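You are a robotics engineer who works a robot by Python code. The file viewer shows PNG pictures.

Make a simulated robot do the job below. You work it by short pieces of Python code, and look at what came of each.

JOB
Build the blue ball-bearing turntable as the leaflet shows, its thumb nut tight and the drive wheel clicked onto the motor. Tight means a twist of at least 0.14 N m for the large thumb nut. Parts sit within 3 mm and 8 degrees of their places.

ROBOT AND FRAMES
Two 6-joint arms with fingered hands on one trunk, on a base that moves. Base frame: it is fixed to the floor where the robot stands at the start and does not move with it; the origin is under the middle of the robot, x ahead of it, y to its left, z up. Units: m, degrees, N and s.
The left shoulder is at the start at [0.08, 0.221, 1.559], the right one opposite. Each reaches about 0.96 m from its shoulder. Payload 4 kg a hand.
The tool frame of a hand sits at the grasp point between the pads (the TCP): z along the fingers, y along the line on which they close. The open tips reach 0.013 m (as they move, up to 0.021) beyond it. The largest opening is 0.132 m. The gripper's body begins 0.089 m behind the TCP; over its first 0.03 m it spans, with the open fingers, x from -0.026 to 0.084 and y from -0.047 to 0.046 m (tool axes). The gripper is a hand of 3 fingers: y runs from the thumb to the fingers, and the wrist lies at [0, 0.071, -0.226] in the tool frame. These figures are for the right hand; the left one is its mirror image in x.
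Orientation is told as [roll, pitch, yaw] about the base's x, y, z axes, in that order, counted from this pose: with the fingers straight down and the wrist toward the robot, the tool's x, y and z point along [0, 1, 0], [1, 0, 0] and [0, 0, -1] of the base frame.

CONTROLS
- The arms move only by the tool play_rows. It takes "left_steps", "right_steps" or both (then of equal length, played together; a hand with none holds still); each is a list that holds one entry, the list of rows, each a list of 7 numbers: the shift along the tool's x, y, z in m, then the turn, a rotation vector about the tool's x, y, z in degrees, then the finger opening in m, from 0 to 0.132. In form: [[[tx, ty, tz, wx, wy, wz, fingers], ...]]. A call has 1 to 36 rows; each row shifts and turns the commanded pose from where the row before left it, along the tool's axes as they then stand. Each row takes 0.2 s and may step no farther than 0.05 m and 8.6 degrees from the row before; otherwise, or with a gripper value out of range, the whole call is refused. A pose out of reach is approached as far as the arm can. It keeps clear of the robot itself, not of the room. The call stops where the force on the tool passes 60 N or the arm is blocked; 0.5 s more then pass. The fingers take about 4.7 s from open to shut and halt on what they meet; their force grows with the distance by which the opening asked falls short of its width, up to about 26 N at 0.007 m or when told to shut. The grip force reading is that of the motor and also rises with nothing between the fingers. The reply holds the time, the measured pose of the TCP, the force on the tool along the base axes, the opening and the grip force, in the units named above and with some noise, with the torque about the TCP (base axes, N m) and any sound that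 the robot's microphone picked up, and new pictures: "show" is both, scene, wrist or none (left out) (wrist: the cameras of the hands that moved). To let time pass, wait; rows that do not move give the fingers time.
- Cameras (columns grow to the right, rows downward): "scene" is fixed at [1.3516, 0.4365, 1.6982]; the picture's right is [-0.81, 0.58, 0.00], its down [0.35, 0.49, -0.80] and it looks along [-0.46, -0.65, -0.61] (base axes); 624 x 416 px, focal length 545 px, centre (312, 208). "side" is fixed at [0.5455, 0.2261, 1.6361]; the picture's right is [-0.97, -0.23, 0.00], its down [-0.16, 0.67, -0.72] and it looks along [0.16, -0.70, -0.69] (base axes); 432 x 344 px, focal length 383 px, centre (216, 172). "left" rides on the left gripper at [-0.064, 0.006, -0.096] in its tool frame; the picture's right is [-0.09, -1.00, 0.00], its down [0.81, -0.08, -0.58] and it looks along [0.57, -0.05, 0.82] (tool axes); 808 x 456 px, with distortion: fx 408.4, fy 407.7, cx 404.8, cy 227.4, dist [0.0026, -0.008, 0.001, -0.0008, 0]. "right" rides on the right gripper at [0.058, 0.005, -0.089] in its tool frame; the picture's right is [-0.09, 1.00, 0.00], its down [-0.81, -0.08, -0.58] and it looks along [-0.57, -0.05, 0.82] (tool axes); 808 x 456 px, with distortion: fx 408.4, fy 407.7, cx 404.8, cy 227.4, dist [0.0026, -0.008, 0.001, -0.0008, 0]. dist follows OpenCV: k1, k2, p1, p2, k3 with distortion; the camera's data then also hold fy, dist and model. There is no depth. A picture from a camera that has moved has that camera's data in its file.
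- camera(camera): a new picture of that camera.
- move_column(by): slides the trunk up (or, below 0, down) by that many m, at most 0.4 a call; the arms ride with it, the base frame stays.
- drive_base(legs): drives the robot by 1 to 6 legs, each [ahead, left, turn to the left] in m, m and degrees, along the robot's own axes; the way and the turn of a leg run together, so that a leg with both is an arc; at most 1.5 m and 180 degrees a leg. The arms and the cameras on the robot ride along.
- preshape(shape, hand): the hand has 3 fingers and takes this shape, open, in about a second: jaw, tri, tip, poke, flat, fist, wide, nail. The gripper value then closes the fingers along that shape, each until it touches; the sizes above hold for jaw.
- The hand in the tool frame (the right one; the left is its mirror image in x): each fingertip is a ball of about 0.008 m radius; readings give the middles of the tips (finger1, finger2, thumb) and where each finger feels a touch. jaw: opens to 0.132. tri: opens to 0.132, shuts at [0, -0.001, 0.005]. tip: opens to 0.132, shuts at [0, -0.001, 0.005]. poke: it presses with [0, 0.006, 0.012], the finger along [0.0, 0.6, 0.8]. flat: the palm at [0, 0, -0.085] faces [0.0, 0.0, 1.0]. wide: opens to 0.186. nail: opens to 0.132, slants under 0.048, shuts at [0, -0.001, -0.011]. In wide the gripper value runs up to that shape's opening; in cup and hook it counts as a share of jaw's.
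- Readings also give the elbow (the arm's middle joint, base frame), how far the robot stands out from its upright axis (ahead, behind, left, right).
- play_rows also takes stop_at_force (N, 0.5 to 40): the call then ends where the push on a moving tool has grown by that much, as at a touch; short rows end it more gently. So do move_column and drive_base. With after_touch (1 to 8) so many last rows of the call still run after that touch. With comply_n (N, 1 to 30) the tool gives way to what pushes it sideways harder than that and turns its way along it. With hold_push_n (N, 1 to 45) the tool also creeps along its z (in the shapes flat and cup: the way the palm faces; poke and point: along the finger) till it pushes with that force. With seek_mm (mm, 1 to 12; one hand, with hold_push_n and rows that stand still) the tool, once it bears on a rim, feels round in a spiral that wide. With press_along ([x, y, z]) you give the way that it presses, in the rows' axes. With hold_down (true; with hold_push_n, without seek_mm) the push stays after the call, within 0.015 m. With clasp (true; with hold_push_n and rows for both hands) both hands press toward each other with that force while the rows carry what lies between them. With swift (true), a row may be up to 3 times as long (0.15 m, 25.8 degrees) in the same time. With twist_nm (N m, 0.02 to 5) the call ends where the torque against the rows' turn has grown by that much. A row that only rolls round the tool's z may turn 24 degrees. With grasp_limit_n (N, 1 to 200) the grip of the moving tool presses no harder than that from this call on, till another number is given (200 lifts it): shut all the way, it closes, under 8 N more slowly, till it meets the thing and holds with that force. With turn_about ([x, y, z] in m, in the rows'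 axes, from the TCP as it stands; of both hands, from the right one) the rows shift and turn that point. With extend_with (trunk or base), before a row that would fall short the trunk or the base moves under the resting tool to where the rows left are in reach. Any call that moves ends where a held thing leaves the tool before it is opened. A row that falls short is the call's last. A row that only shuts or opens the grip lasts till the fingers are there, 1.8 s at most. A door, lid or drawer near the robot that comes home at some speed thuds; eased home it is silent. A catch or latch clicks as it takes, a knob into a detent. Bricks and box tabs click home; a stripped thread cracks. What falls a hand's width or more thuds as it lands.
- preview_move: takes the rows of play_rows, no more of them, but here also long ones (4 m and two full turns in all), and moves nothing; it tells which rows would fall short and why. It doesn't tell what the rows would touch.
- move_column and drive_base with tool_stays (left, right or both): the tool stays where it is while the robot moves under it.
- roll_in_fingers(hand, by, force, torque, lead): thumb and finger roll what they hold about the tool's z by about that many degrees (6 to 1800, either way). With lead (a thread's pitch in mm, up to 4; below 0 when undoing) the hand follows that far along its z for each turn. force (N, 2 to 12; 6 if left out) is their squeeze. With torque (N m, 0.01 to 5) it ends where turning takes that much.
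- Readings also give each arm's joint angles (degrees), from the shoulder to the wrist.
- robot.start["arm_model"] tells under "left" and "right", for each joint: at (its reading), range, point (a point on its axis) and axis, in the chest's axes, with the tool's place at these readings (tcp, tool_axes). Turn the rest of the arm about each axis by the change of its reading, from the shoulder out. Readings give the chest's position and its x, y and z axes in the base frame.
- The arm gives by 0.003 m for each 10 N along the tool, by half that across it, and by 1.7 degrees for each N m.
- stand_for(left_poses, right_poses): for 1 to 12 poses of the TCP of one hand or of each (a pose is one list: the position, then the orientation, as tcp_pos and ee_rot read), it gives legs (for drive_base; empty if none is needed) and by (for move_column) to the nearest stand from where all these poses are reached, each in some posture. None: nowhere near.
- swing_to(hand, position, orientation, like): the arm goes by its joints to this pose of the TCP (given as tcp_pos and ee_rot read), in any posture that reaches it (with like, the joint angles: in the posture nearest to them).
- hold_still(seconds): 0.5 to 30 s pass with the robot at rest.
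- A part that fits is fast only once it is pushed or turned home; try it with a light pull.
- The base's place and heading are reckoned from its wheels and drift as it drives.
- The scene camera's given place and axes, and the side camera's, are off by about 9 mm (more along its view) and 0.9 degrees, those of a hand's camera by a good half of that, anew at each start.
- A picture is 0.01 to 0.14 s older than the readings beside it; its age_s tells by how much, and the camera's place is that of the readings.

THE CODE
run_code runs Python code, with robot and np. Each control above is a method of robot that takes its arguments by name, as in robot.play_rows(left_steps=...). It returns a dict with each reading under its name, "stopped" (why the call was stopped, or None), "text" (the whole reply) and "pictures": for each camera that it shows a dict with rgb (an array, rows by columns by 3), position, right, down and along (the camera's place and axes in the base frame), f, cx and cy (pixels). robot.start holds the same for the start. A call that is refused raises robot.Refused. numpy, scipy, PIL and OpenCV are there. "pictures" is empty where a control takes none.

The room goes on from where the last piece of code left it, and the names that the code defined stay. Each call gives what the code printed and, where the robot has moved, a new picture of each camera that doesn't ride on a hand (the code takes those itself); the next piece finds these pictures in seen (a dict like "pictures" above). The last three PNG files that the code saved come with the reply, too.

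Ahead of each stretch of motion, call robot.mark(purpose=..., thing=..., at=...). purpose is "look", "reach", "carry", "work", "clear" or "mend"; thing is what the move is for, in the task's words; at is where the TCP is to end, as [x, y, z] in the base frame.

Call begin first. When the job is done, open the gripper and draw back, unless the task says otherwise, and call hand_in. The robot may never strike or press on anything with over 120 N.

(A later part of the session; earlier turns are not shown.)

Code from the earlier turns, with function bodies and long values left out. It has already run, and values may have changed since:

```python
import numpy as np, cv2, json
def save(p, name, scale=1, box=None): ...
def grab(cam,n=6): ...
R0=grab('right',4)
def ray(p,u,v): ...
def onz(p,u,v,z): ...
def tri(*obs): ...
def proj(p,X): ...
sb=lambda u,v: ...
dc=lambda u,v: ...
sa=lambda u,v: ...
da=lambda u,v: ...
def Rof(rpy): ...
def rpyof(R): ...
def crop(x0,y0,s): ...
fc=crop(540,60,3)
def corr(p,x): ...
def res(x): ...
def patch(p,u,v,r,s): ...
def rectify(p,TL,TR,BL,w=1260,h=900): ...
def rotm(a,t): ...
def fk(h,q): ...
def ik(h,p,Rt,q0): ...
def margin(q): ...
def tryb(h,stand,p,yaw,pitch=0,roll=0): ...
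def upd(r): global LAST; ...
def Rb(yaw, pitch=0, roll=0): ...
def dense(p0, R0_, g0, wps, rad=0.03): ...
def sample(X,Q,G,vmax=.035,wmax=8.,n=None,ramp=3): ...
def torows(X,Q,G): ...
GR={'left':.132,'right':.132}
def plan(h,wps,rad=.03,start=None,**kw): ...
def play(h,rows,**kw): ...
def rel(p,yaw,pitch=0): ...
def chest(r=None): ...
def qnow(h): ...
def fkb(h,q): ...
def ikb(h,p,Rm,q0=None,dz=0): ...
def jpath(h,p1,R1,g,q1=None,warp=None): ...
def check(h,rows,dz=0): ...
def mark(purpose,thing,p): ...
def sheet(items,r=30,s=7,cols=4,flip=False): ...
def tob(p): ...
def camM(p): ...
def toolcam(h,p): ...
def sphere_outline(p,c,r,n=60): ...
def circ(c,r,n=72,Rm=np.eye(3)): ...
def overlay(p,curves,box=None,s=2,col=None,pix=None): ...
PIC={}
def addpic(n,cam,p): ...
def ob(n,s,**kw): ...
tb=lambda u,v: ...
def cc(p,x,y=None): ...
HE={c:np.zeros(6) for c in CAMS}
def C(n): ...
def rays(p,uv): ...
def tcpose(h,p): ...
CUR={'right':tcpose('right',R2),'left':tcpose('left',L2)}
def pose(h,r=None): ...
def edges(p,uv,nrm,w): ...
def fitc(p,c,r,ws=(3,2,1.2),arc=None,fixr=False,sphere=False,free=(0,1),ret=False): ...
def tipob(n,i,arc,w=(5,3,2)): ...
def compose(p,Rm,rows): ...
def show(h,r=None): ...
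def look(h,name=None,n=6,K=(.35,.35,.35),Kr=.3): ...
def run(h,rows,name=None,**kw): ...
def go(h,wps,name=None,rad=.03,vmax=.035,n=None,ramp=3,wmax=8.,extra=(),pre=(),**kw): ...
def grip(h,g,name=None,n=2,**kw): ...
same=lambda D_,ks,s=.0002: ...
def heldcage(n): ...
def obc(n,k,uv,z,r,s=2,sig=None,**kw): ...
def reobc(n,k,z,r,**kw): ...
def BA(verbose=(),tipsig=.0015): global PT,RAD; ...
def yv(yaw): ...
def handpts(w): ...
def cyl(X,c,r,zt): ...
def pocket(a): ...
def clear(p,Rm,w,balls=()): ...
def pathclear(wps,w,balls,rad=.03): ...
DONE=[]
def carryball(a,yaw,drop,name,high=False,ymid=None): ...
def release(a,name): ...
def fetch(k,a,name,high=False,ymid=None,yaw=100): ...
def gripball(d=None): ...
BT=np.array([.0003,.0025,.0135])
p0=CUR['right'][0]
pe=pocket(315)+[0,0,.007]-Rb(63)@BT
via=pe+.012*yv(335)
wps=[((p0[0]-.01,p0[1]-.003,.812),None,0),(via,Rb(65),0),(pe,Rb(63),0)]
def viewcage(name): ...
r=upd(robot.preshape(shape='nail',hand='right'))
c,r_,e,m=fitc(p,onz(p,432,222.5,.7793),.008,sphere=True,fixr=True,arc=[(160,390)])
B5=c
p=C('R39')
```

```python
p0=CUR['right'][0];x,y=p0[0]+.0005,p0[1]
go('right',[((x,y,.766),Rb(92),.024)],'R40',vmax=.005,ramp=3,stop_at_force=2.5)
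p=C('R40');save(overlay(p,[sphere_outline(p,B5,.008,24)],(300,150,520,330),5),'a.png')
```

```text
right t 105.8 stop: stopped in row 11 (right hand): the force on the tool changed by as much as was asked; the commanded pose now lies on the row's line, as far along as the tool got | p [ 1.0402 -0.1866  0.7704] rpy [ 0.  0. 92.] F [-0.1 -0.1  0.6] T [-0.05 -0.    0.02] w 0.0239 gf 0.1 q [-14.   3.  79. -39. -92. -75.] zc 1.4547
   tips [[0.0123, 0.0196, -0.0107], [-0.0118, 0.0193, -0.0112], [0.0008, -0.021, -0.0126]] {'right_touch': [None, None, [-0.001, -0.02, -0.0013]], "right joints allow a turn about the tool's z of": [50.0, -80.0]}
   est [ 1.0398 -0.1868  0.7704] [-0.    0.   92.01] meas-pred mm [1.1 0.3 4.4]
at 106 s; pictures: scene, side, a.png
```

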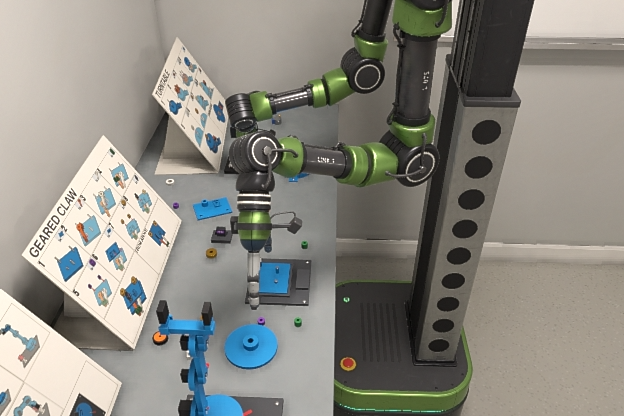

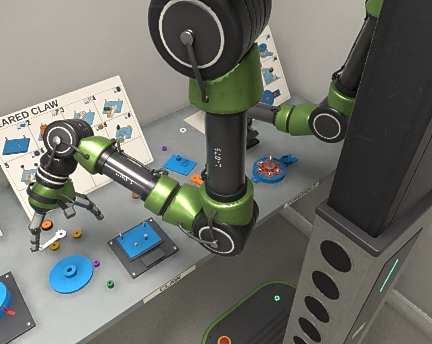

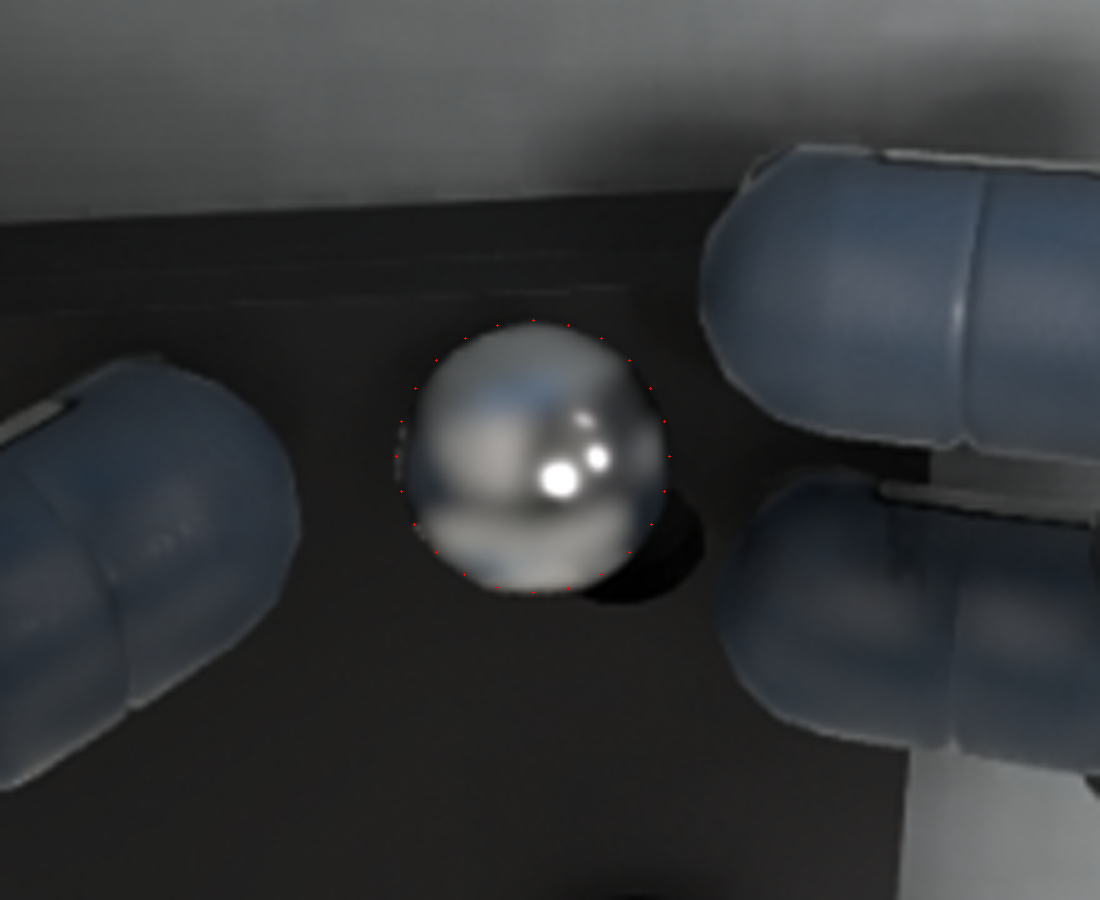

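```python
grip('right',0,'R41',n=2,grasp_limit_n=4)
save(np.hstack([overlay(C(n),[sphere_outline(C(n),B5,.008,24)],(340,170,480,310),5) for n in('R40','R41')]),'a.png')
```

```text
right t 107.1 stop: None | p [ 1.0401 -0.1867  0.7703] rpy [ 0.  0. 92.] F [ 0.2 -1.  -0.1] T [ 0.   -0.02 -0.03] w 0.0064 gf 3.5 q [-14.   3.  79. -39. -92. -75.] zc 1.4547
   tips [[0.0121, 0.0117, -0.0114], [-0.0115, 0.0119, -0.0117], [-0.0005, -0.0118, -0.0116]] {'left_mean force': [-0.19, 0.04, 0.09], 'right_mean force': [0.0, -0.07, 0.32], 'right_touch': [[0.0061, 0.0078, -0.01], [-0.0048, 0.0081, -0.0098], [-0.0002, -0.0038, -0.0111]], "right joints allow a turn about the tool's z of": [50.0, -80.0]}
   est [ 1.04   -0.1868  0.7704] [-0.01 -0.   92.01] meas-pred mm [ 0.6  0.1 -0.1]
at 107 s; pictures: scene, side, a.png
```

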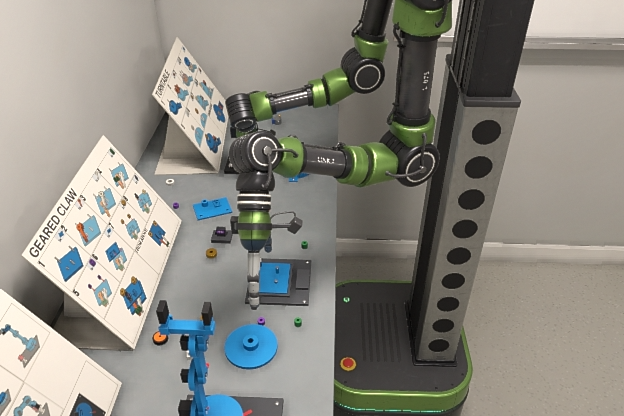

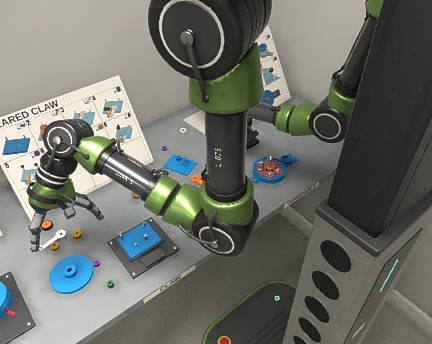

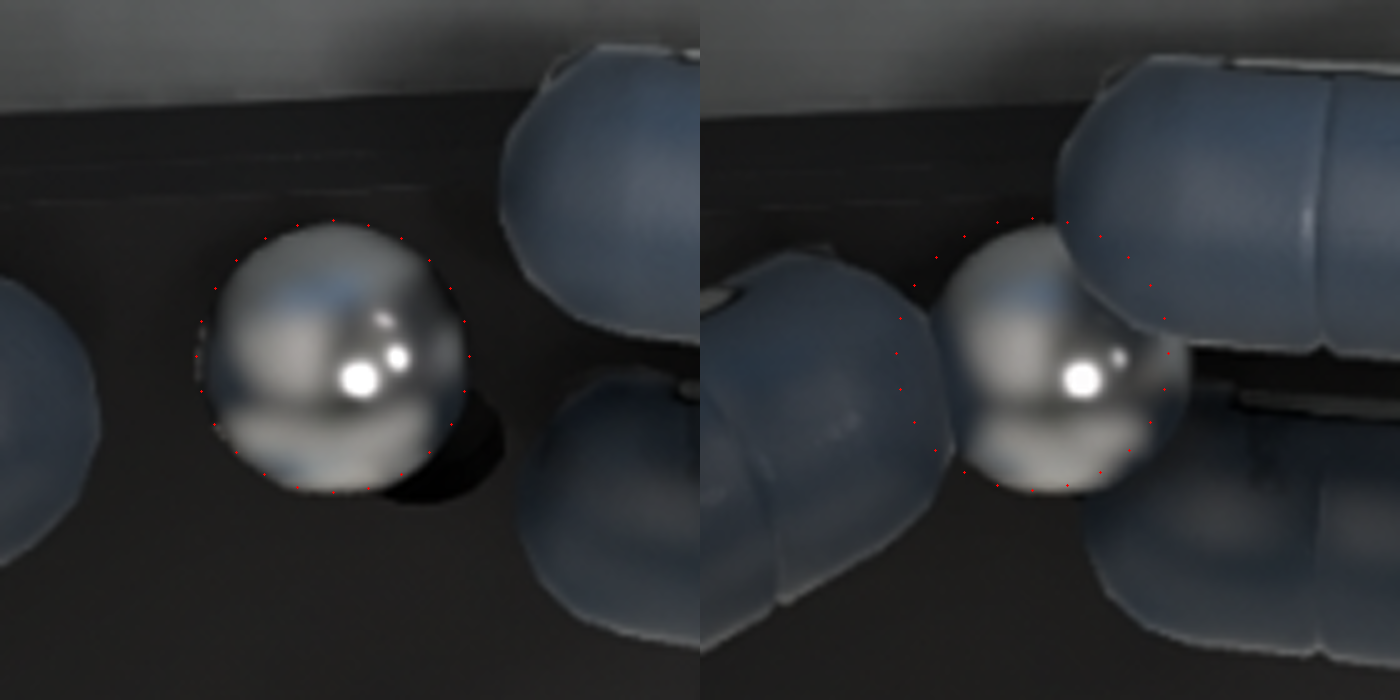

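```python
mark('carry','ball',pocket(315)+[0,0,.005])
run('right',[[0,0,-.004,0,0,0,0],[0,0,-.008,0,0,0,0],[0,0,-.004,0,0,0,0]],'R42')
save(np.hstack([overlay(C(n),[sphere_outline(C(n),B5,.008,24)],(340,170,480,310),5) for n in('R41','R42')]),'a.png')
q=cc(toolcam('right',PIC['R39']),HE['right'])
for nm,uv,xs in(('f dist',(1127,377),(.0235,)),('f mid',(1412,518),(.027,)),('t dist',(524,583),(0,)),('t mid',(200,698),(.015,))):
    o,d=ray(q,uv[0]/2,uv[1]/2)
    for x in xs:print(nm,o+d*(x-o[0])/d[0])
```

```text
right t 108.2 stop: None | p [ 1.0392 -0.1866  0.7862] rpy [ 0.  0. 92.] F [-0.3 -0.6 -1. ] T [0.   0.   0.02] w 0.0061 gf 4.2 q [-14.   3.  82. -39. -94. -77.] zc 1.4547
   tips [[0.0121, 0.0117, -0.0114], [-0.0115, 0.0119, -0.0117], [0.0003, -0.0123, -0.0127]] {'right_touch': [[0.0063, 0.008, -0.0098], [-0.0057, 0.0079, -0.0093], [-0.0003, -0.0055, -0.011]], "right joints allow a turn about the tool's z of": [40.0, -80.0]}
   est [ 1.04   -0.1867  0.7864] [-0.01 -0.01 92.02] meas-pred mm [-0.1  0.3 -0. ]
f dist [ 0.0235  0.0395 -0.0241]
f mid [ 0.027   0.0519 -0.0547]
t dist [ 0.     -0.0372 -0.0255]
t mid [ 0.015  -0.0558 -0.0546]
at 108 s; pictures: scene, side, a.png
```

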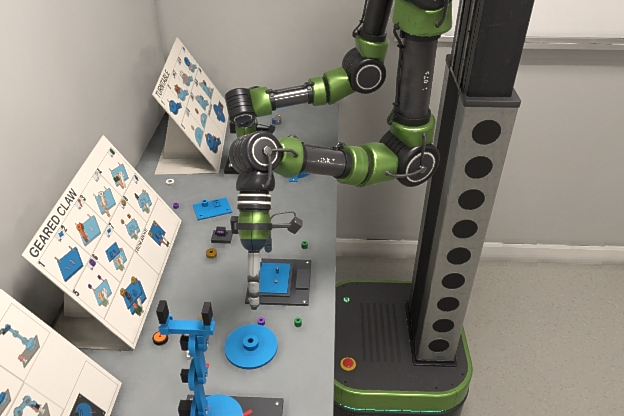

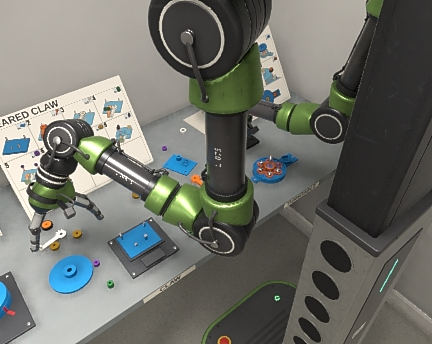

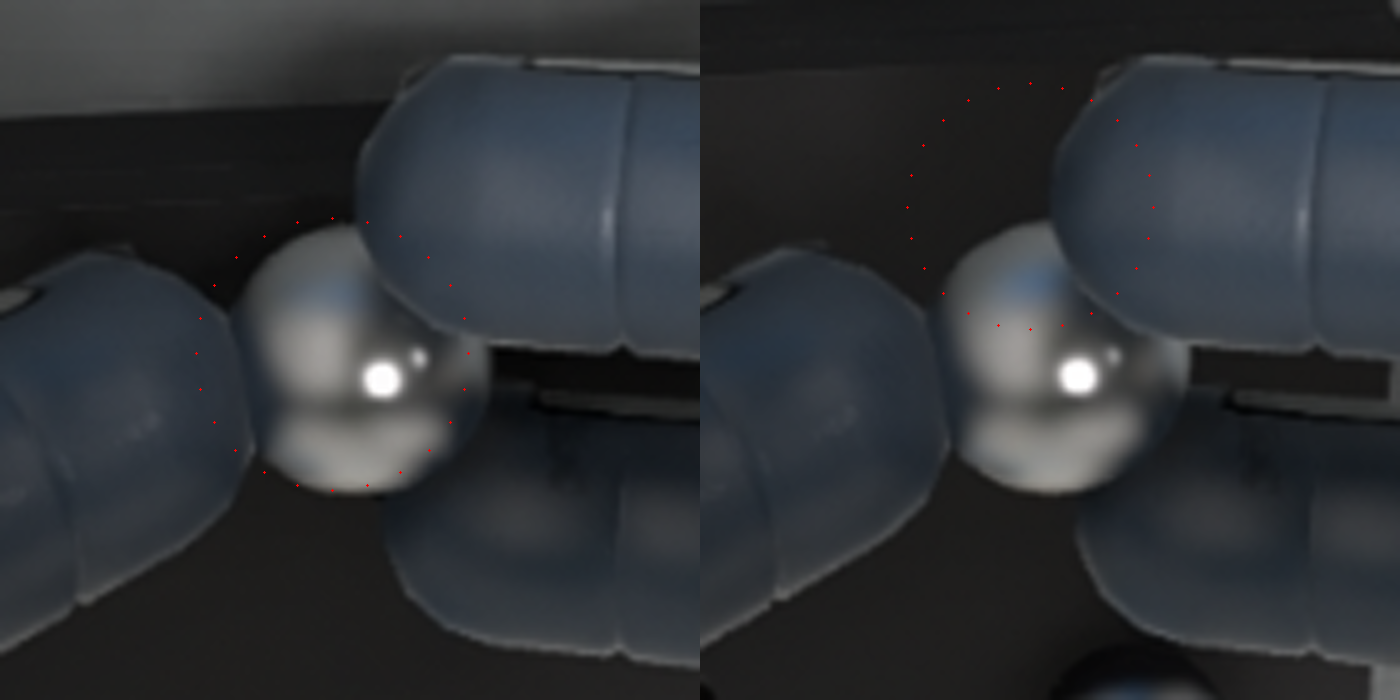

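```python
jawpts=handpts
def nailpts(w):
    a=w/2+.0085;out=[]
    for x,sg in((.012,1),(-.012,1),(0,-1)):
        T=np.array([x,sg*a,-.0115]);Dj=np.array([x,sg*(a+.0185),-.0245]);M=np.array([x,sg*(.053+(a-.021)*.55),-.0547])
        for s in np.linspace(0,1,8):out.append([*(T+(Dj-T)*s),.0088])
        for dx in(-.004,0,.004):out.append([x+dx,sg*a,-.003,.002])
        out.append([*Dj,.012])
        for s in np.linspace(0,1,8):out.append([*(Dj+(M-Dj)*s),.0115])
        out.append([*M,.015])
    return np.array(out)
handpts=nailpts;BT=np.array([0,.003,-.009])
def mindrop(a,yaw):
    for dz in np.arange(0,.03,.0005):
        p=pocket(a)+[0,0,dz]-Rb(yaw)@BT;ds=[clear(p,Rb(yaw),w,DONE) for w in(.005,.011,.017)]
        if min(min(d.values()) for d in ds)>.0013:break
    print(a,yaw,dz,p,ds[0]['post'],[round(margin(ikb('right',p+[0,0,h_],Rb(yaw))[0])) for h_ in(0,.02)]);return dz
dz=mindrop(315,60);mindrop(255,160)
p0=CUR['right'][0];pe=pocket(315)+[0,0,dz]-Rb(60)@BT
via=pe+.014*yv(335);via[2]=pe[2]+.012
wps=[((p0[0]-.012,p0[1]-.004,.794),None,0),(via,Rb(62),0),(pe,Rb(60),0)]
m=pathclear(wps,.005,DONE,.012);assert m['post']>.004 and min(m.values())>0
mark('carry','ball',pe)
go('right',wps,'R43',rad=.012,vmax=.015,ramp=4);viewcage('R43')
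```

```text
315 60 0.014 [ 0.9248 -0.2241  0.7872] 0.004708715944593638 [5, 2]
255 160 0.014 [ 0.8981 -0.2308  0.7872] 0.00634408910838451 [25, 24]
clearance {'post': np.float64(0.0047), 'hub': np.float64(0.0015), 'plate': np.float64(0.01), 'ball': np.float64(0.0101)}
right t 111.2 stop: None | p [ 0.9237 -0.2263  0.7869] rpy [-0.2  0.  59.8] F [-1.   0.3 -0.4] T [-0.01 -0.02 -0.02] w 0.0061 gf 3.6 q [ -10.  -10.   96.  -32. -110.  -54.] zc 1.4547
   tips [[0.0121, 0.0117, -0.0114], [-0.0115, 0.0119, -0.0117], [0.0003, -0.0123, -0.0127]] {'right_touch': [[0.006, 0.0086, -0.0094], [-0.0066, 0.0072, -0.0094], [0.0005, -0.0054, -0.0111]], "right joints allow a turn about the tool's z of": [10.0, -110.0]}
   est [ 0.9248 -0.2245  0.7871] [-0.05 -0.   59.96] meas-pred mm [-0.  -1.  -0.3]
at 111 s; pictures: scene, side, a.png
```

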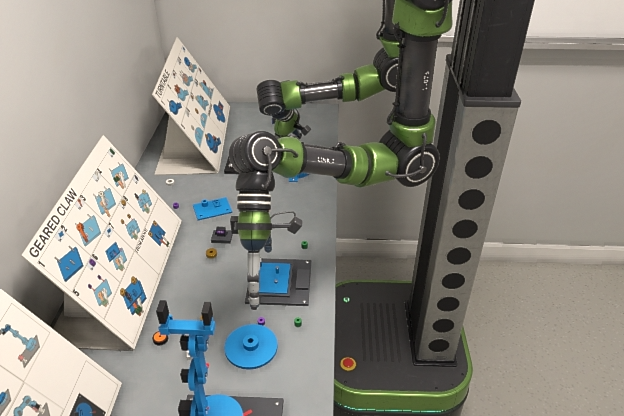

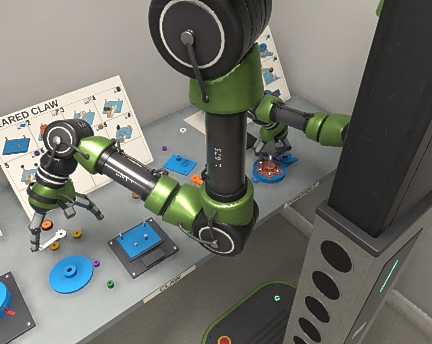

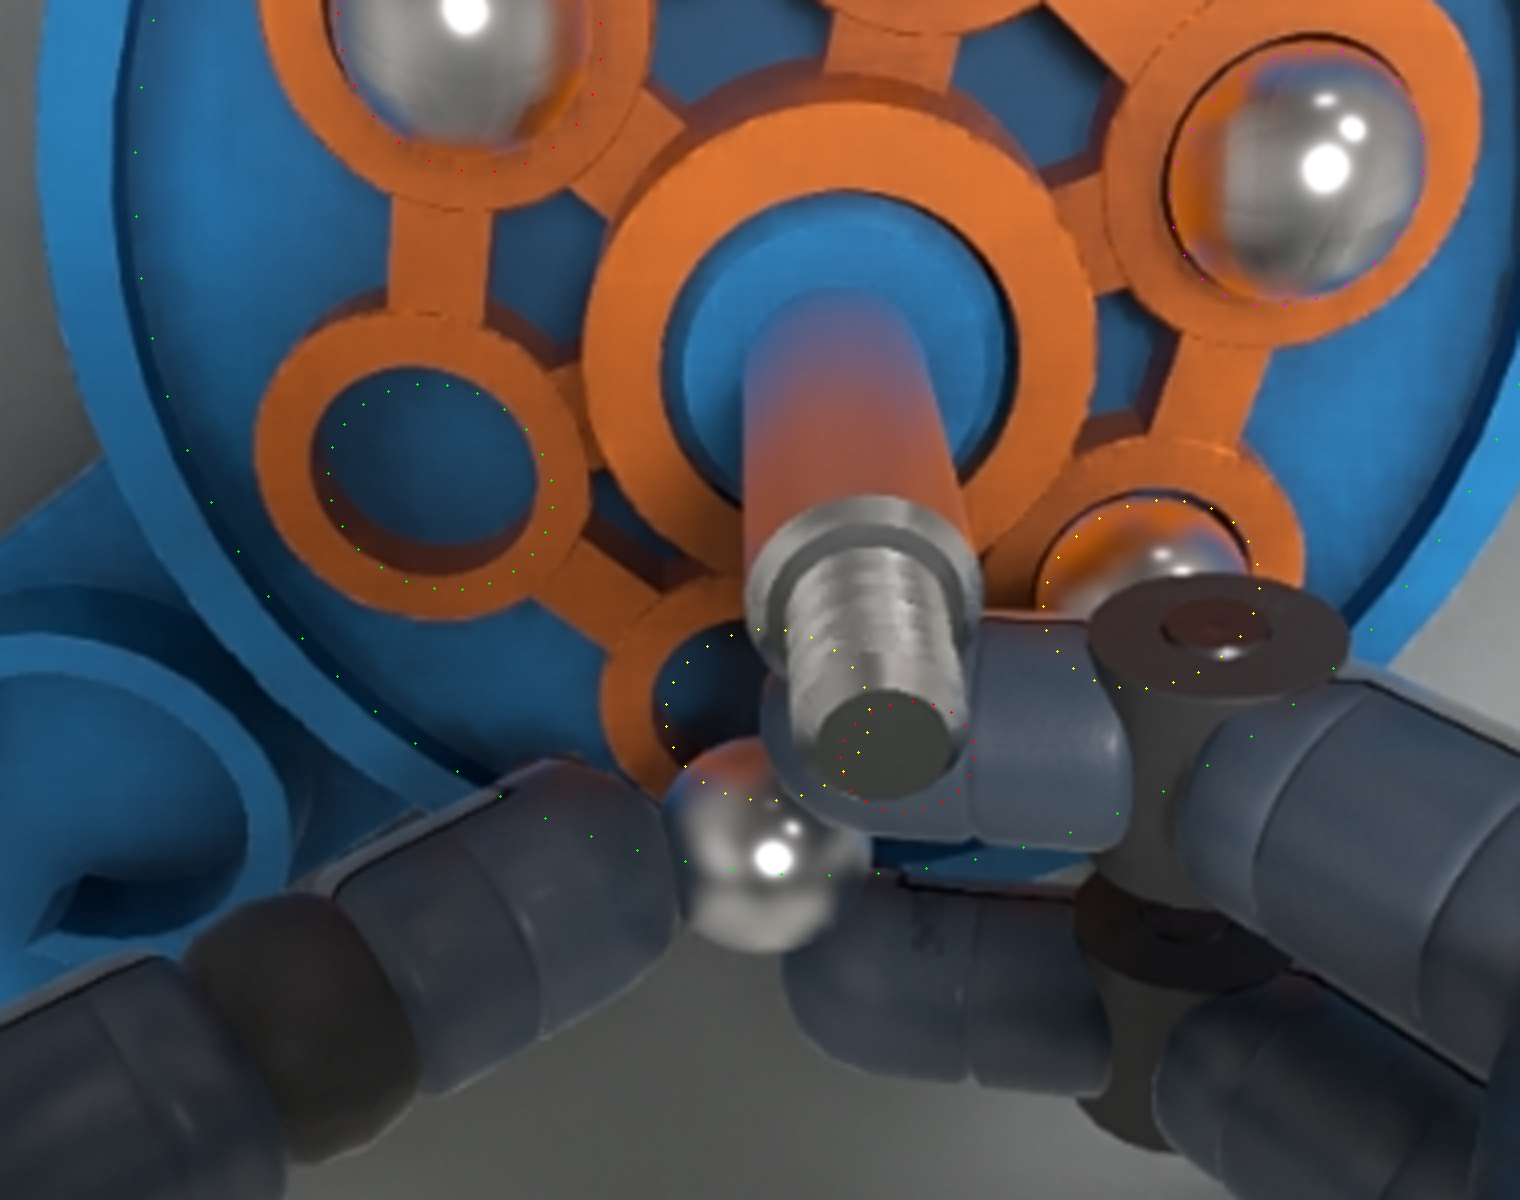

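```python
run('right',[[.0011,-.0012,.001,0,0,0,0],[0,0,0,0,0,0,0],[0,0,0,0,0,0,.017]],'R44');DONE.append(315)
viewcage('R44')
```

```text
right t 112.5 stop: None | p [ 0.9234 -0.2251  0.7875] rpy [-0.2  0.  59.8] F [-1.1  0.1  0. ] T [ 0.02  0.   -0.01] w 0.0159 gf 0.1 q [  -9.  -11.   96.  -32. -110.  -54.] zc 1.4547
   tips [[0.0117, 0.0165, -0.0101], [-0.0121, 0.0157, -0.0099], [0.0004, -0.0173, -0.0113]] {'left_mean force': [0.1, 0.2, -0.16], 'right_mean force': [-0.17, 0.01, -0.1], "right joints allow a turn about the tool's z of": [10.0, -110.0]}
   est [ 0.9233 -0.225   0.7864] [-0.07 -0.01 59.92] meas-pred mm [ 0.1 -0.   0.8]
at 112 s; pictures: scene, side, a.png
```

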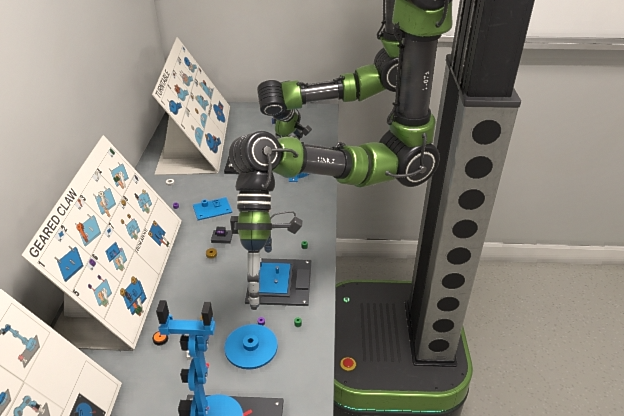

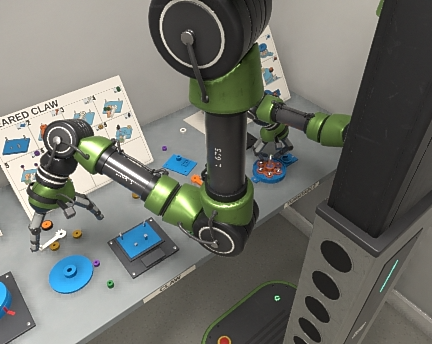

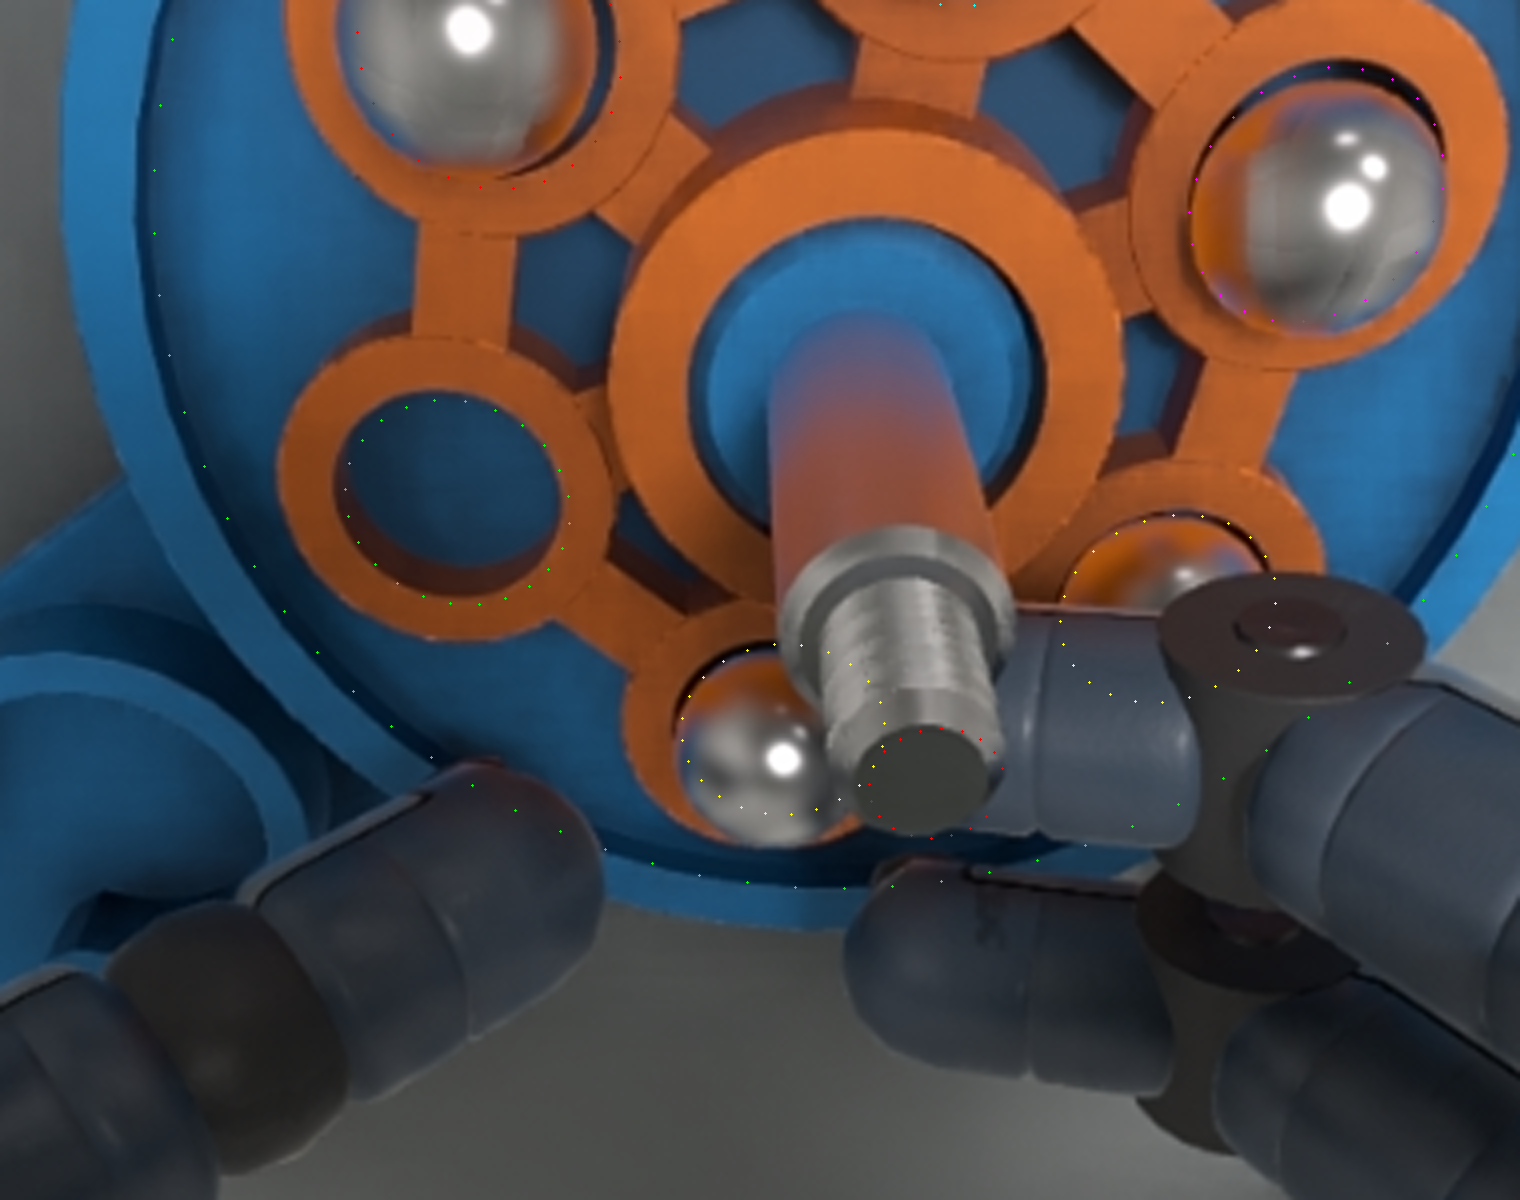

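```python
p0=CUR['right'][0];g=PT['b6']-.0025*yv(100)+[-.0003,0,0]
via=p0+.016*yv(335)+[0,0,.012]
wps=[(via,Rb(62),.017),((g[0]-.004,g[1],.803),Rb(100),.024),((g[0],g[1],.782),Rb(100),.024)]
m=pathclear(wps,.017,DONE,.015)
mark('reach','ball',(g[0],g[1],.77))
go('right',wps,'R45',rad=.015,vmax=.024,ramp=4)
p=C('R45');c,r_,e,m=fitc(p,PT['b6'],.008,sphere=True,fixr=True,arc=[(170,380)],ws=(5,3,1.5));print(c,e,CUR['right'][1].T@(c-CUR['right'][0]))
save(overlay(p,[sphere_outline(p,c,.008,24)],(300,150,520,330),4),'a.png')
```

```text
clearance {'post': np.float64(0.0043), 'hub': np.float64(0.0007), 'plate': np.float64(0.0092), 'ball': np.float64(0.0061)}
right t 115.4 stop: None | p [ 1.0923 -0.1831  0.783 ] rpy [ 0.1  0.2 99.9] F [ 0.1 -0.7 -0.2] T [ 0.05  0.02 -0.02] w 0.0221 gf 0.1 q [-13.  10.  73. -40. -87. -82.] zc 1.4547
   tips [[0.0115, 0.0187, -0.0112], [-0.012, 0.0209, -0.011], [-0.0001, -0.0195, -0.0112]] {"right joints allow a turn about the tool's z of": [70.0, -80.0]}
   est [ 1.0931 -0.183   0.7821] [ 0.04  0.05 99.99] meas-pred mm [-1.  -0.6  0.2]
[ 1.0933 -0.1806  0.777 ] 0.15 [-0.0006  0.0024  0.0051]
at 115 s; pictures: scene, side, a.png
```

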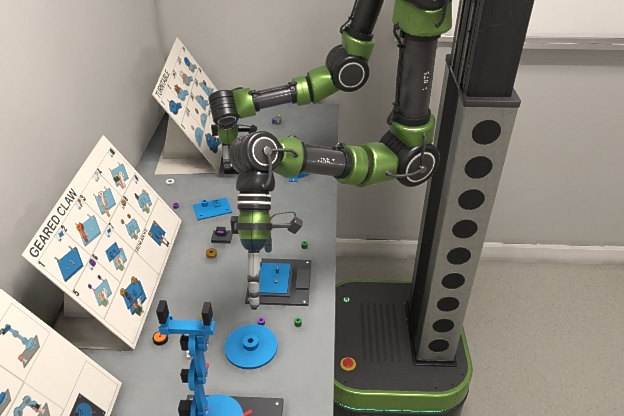

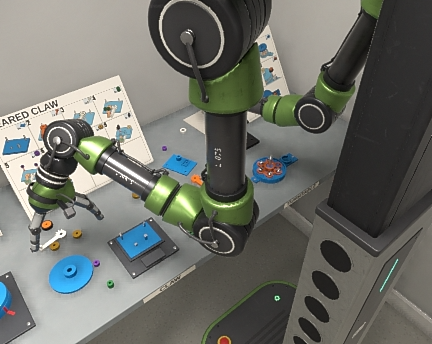

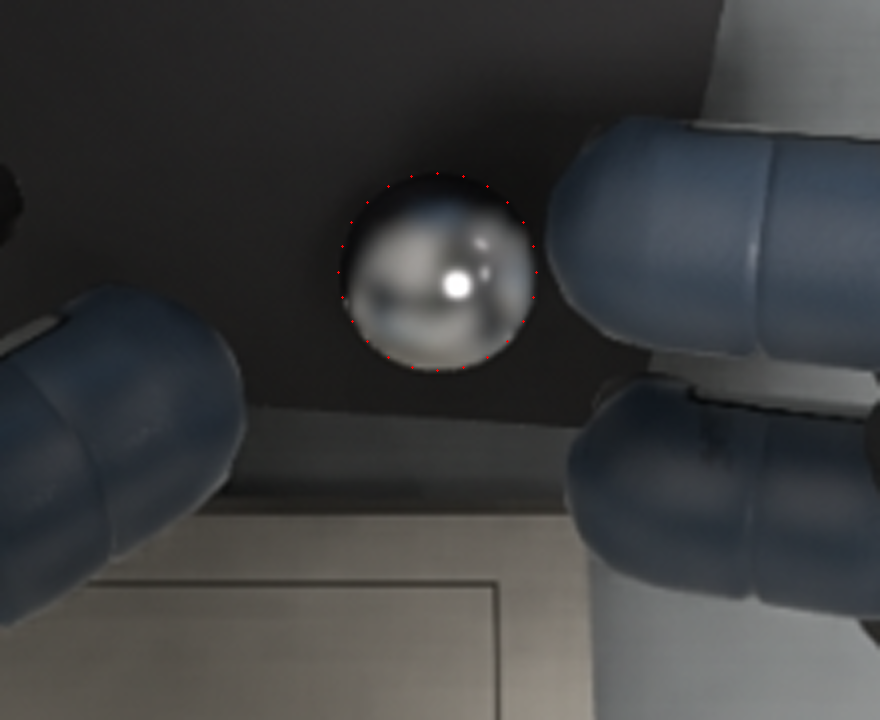

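```python
p0=CUR['right'][0]
go('right',[((p0[0]+.0003,p0[1],.766),Rb(100),.022)],vmax=.004,ramp=2,stop_at_force=2.5)
grip('right',0,'R46',n=2,grasp_limit_n=4)
mark('carry','ball',pocket(255)+[0,0,.005])
run('right',[[0,0,-.004,0,0,0,0],[0,0,-.008,0,0,0,0],[0,0,-.004,0,0,0,0]],'R47')
save(np.hstack([overlay(C(n),[sphere_outline(C(n),PT['b6'],.008,24)],(350,170,470,310),4) for n in('R46','R47','R42')]),'a.png')
```

```text
right t 117.3 stop: stopped in row 7 (right hand): the force on the tool changed by as much as was asked; the commanded pose now lies on the row's line, as far along as the tool got | p [ 1.0928 -0.1821  0.7703] rpy [ 0.   0.2 99.9] F [ 0.3 -0.9  0.3] T [-0.04 -0.    0.02] w 0.0225 gf 0.1 q [-13.  10.  70. -40. -85. -81.] zc 1.4547
   tips [[0.0115, 0.0187, -0.0112], [-0.012, 0.0209, -0.011], [0.0004, -0.0205, -0.0121]] {'right_touch': [None, None, [0.0005, -0.0192, -0.001]], "right joints allow a turn about the tool's z of": [270.0, -80.0]}
   est [ 1.0933 -0.1827  0.7699] [-0.01  0.06 99.97] meas-pred mm [-0.4  1.   3.9]
right t 118.6 stop: None | p [ 1.0927 -0.1824  0.7701] rpy [ 0.   0.2 99.9] F [ 0.6 -0.7  0.9] T [-0.01  0.   -0.02] w 0.0061 gf 3.1 q [-13.  10.  70. -40. -85. -81.] zc 1.4547
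   tips [[0.0119, 0.0113, -0.0112], [-0.0119, 0.0118, -0.0113], [0.0, -0.0108, -0.0116]] {'left_mean force': [-0.04, -0.18, 0.0], 'right_mean force': [-0.12, 0.09, 0.46], 'right_touch': [[0.0057, 0.0069, -0.0093], [-0.0072, 0.0071, -0.007], [0.0003, -0.0039, -0.01]], "right joints allow a turn about the tool's z of": [270.0, -80.0]}
   est [ 1.0932 -0.1826  0.7698] [-0.01  0.1  99.95] meas-pred mm [-0.3  0.4 -0.2]
right t 119.6 stop: None | p [ 1.0918 -0.1835  0.7866] rpy [ 0.   0.2 99.9] F [-1.  -0.9  0.8] T [0.01 0.02 0.01] w 0.006 gf 3.9 q [-13.  10.  74. -40. -87. -83.] zc 1.4547
   tips [[0.0119, 0.0113, -0.0112], [-0.0119, 0.0118, -0.0113], [0.0, -0.0108, -0.0116]] {'right_touch': [[0.0061, 0.0069, -0.01], [-0.0068, 0.0083, -0.0062], [0.0002, -0.0041, -0.0105]], "right joints allow a turn about the tool's z of": [70.0, -80.0]}
   est [ 1.0932 -0.1825  0.7861] [-0.01  0.12 99.95] meas-pred mm [0.1 0.1 0.9]
at 120 s; pictures: scene, side, a.png
```

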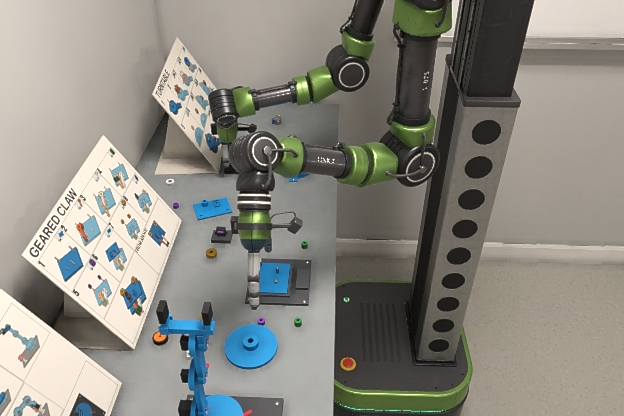

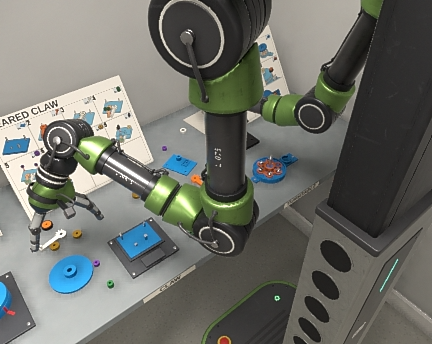

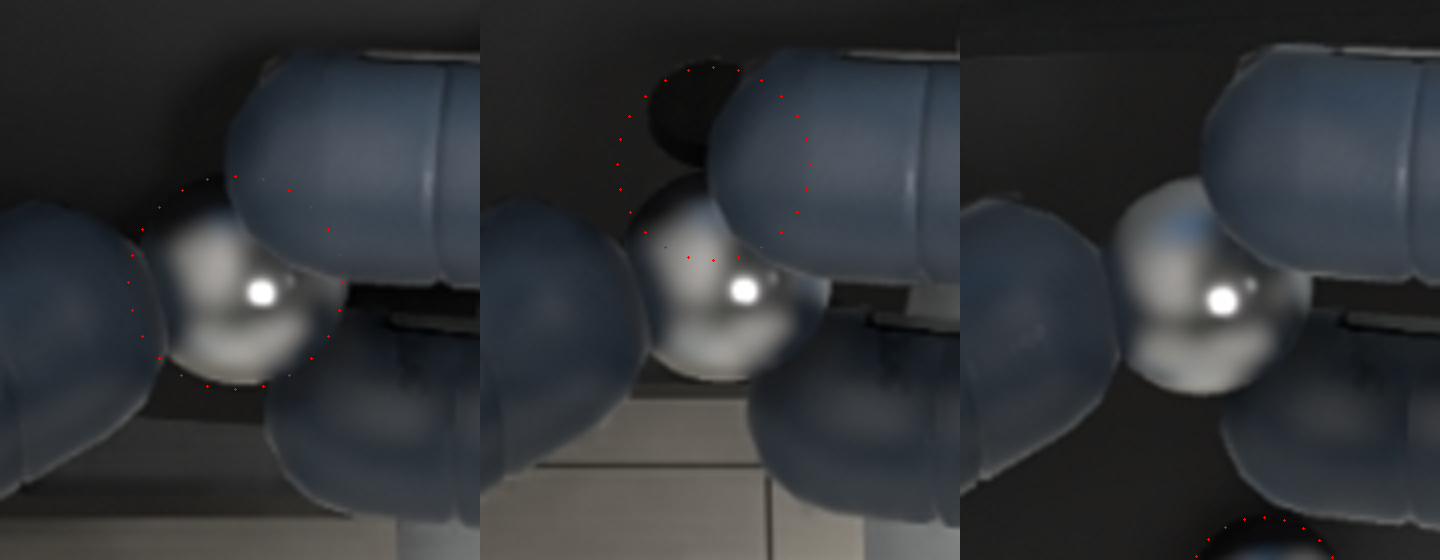

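```python
BT=np.array([0,.003,-.0075]);dz=mindrop(255,160)
p0=CUR['right'][0];pe=pocket(255)+[0,0,dz]-Rb(160)@BT
via=pe+.016*yv(285);via[2]=pe[2]+.011
wps=[((p0[0]-.012,p0[1]-.005,.795),None,0),((.975,-.243,.80),Rb(142),0),(via,Rb(159),0),(pe,Rb(160),0)]
m=pathclear(wps,.005,DONE,.03);assert m['post']>.004 and min(m.values())>0
mark('carry','ball',pe)
go('right',wps,'R48',rad=.03,vmax=.016,ramp=4);viewcage('R48')
```

```text
255 160 0.0125 [ 0.8981 -0.2308  0.7872] 0.00634408910838451 [25, 24]
clearance {'post': np.float64(0.0034), 'hub': np.float64(0.0015), 'plate': np.float64(0.01), 'ball': np.float64(0.0089)}
Traceback (most recent call last):
  File "code61", line 6, in <module>
    m=pathclear(wps,.005,DONE,.03);assert m['post']>.004 and min(m.values())>0
                                          ^^^^^^^^^^^^^^^^^^^^^^^^^^^^^^^^^^^^
AssertionError
at 120 s; pictures: none, as the robot has not moved
```

```python
via=pe+.019*yv(275);via[2]=pe[2]+.011
wps=[((p0[0]-.012,p0[1]-.006,.795),None,0),((.975,-.256,.80),Rb(145),0),(via,Rb(160),0),(pe,Rb(160),0)]
m=pathclear(wps,.005,DONE,.03);assert m['post']>.004 and min(m.values())>0
mark('carry','ball',pe)
go('right',wps,'R48',rad=.03,vmax=.016,ramp=4);viewcage('R48')
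```

```text
clearance {'post': np.float64(0.0063), 'hub': np.float64(0.0015), 'plate': np.float64(0.01), 'ball': np.float64(0.0089)}
right t 123.8 stop: None | p [ 0.8971 -0.2302  0.7883] rpy [ -0.1   0.  159.9] F [-0.3 -0.1  0. ] T [ 0.01 -0.02 -0.01] w 0.0055 gf 3.7 q [  -2.  -30.  110.  -21.  -44. -147.] zc 1.4533
   tips [[0.0119, 0.0113, -0.0112], [-0.0119, 0.0118, -0.0113], [0.0, -0.0108, -0.0116]] {'right_touch': [[0.006, 0.0073, -0.0083], [-0.0064, 0.008, -0.0068], [-0.0001, -0.004, -0.0097]], "right joints allow a turn about the tool's z of": [110.0, -10.0]}
   est [ 0.8981 -0.2308  0.7875] [ -0.05  -0.   159.98] meas-pred mm [-0. -0.  1.]
at 124 s; pictures: scene, side, a.png
```

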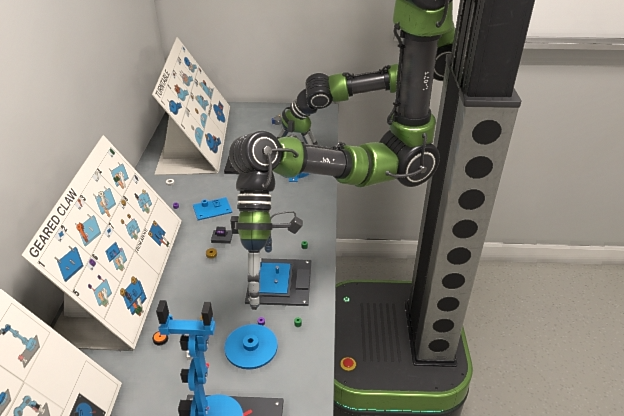

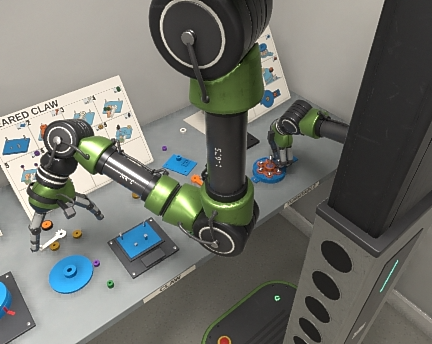

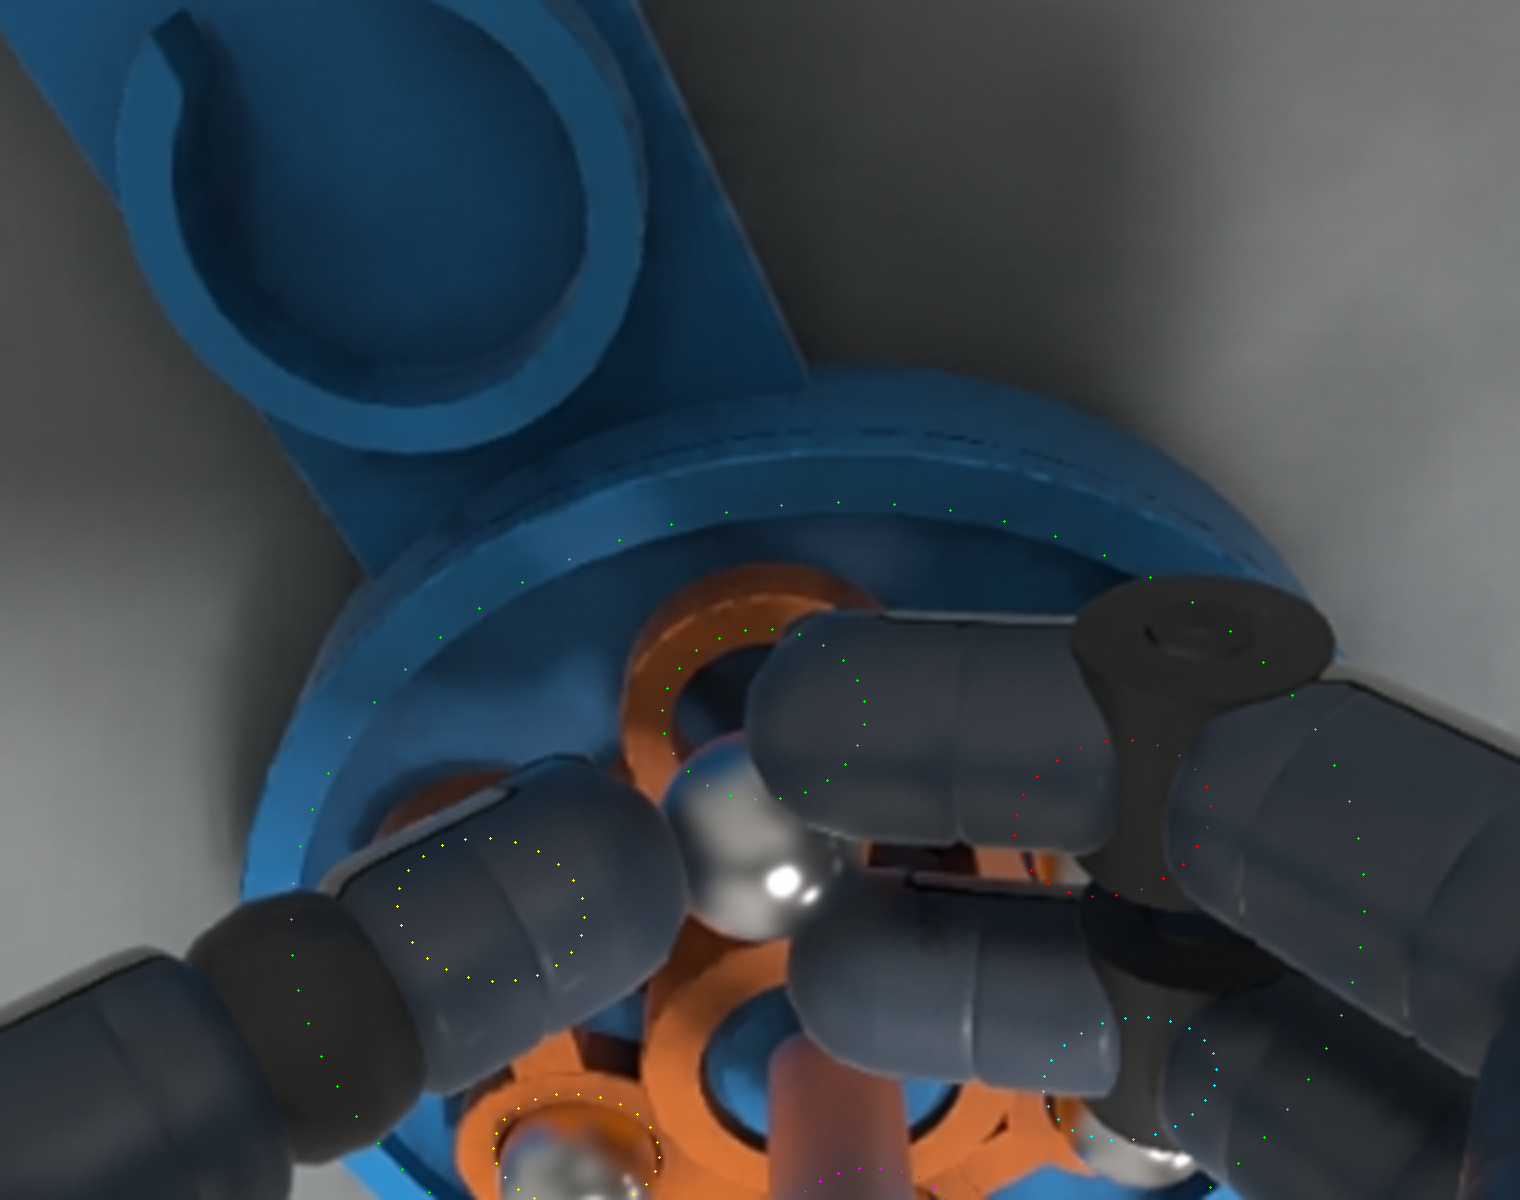

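```python
run('right',[[-.0009,.0006,.0005,0,0,0,0],[0,0,0,0,0,0,.017]],'R49');DONE.append(255)
viewcage('R49')
for n in('L1','L2'):
    p=C(n)
    for k in('nutB','nutC'):
        print(n,k,fitc(p,PT[k],.013,arc=[(170,370)]),fitc(p,PT[k],.0035,ws=(2,1,1)))
p=C('R3');print(fitc(p,PT['nutA'],.013,arc=[(0,180)]))
q=tob(R0);q=cc(q,HE['right']);c=onz(q,*fc(767,829),.7715);print('R0',fitc(q,c,.013,arc=[(150,330)]),fitc(q,c,.0035,ws=(2,1,1)))
for n in('L1','L2'):
    for k in('stud','stud2'):print(n,k,fitc(C(n),PT[k],.003,ws=(2,1,1)))
```

```text
right t 125.0 stop: None | p [ 0.8965 -0.2303  0.7877] rpy [ -0.1   0.  159.9] F [-0.1  0.3 -0.5] T [0.01 0.01 0.01] w 0.0166 gf 0.1 q [  -3.  -30.  110.  -21.  -44. -146.] zc 1.4533
   tips [[0.0122, 0.0162, -0.0104], [-0.0125, 0.0172, -0.0102], [0.0002, -0.017, -0.0131]] {"right joints allow a turn about the tool's z of": [110.0, -10.0]}
   est [ 0.8977 -0.2299  0.7874] [ -0.09   0.   159.97] meas-pred mm [-0.5 -0.3  0.9]
L1 nutB (array([1.0586, 0.4063, 0.7728]), np.float64(0.012344876451852414), 0.03, 50) (array([1.0587, 0.4062, 0.7728]), np.float64(0.0032080338435071906), 0.0, 90)
L1 nutC (array([1.0609, 0.4718, 0.7728]), np.float64(0.012029296258701904), 0.27, 48) (array([1.0592, 0.4715, 0.7728]), np.float64(0.0031492478535976452), 0.01, 90)
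L2 nutB (array([1.0578, 0.4066, 0.7728]), np.float64(0.012416317516212699), 0.05, 51) (array([1.058 , 0.4064, 0.7728]), np.float64(0.003249906649234687), 0.0, 90)
L2 nutC (array([1.0592, 0.4715, 0.7728]), np.float64(0.012399790614126145), 0.11, 48) (array([1.0588, 0.4715, 0.7728]), np.float64(0.0031916846036639155), 0.03, 90)
(array([1.085 , 0.1976, 0.7728]), np.float64(0.01414163720005865), 0.13, 40)
R0 (array([1.0877, 0.2001, 0.7715]), np.float64(0.014540412922748512), 0.05, 44) (array([1.0882, 0.1996, 0.7715]), np.float64(0.004046629085808724), 0.02, 90)
L1 stud (array([0.9556, 0.2484, 0.8042]), np.float64(0.0032133935090840862), 0.18, 82)
L1 stud2 (array([0.9575, 0.3183, 0.7989]), np.float64(0.0033090749350771515), 0.23, 85)
L2 stud (array([0.9553, 0.247 , 0.8042]), np.float64(0.0034308675905754967), 0.1, 86)
L2 stud2 (array([0.9572, 0.3183, 0.7989]), np.float64(0.003144470436394764), 0.23, 81)
at 125 s; pictures: scene, side, a.png
```

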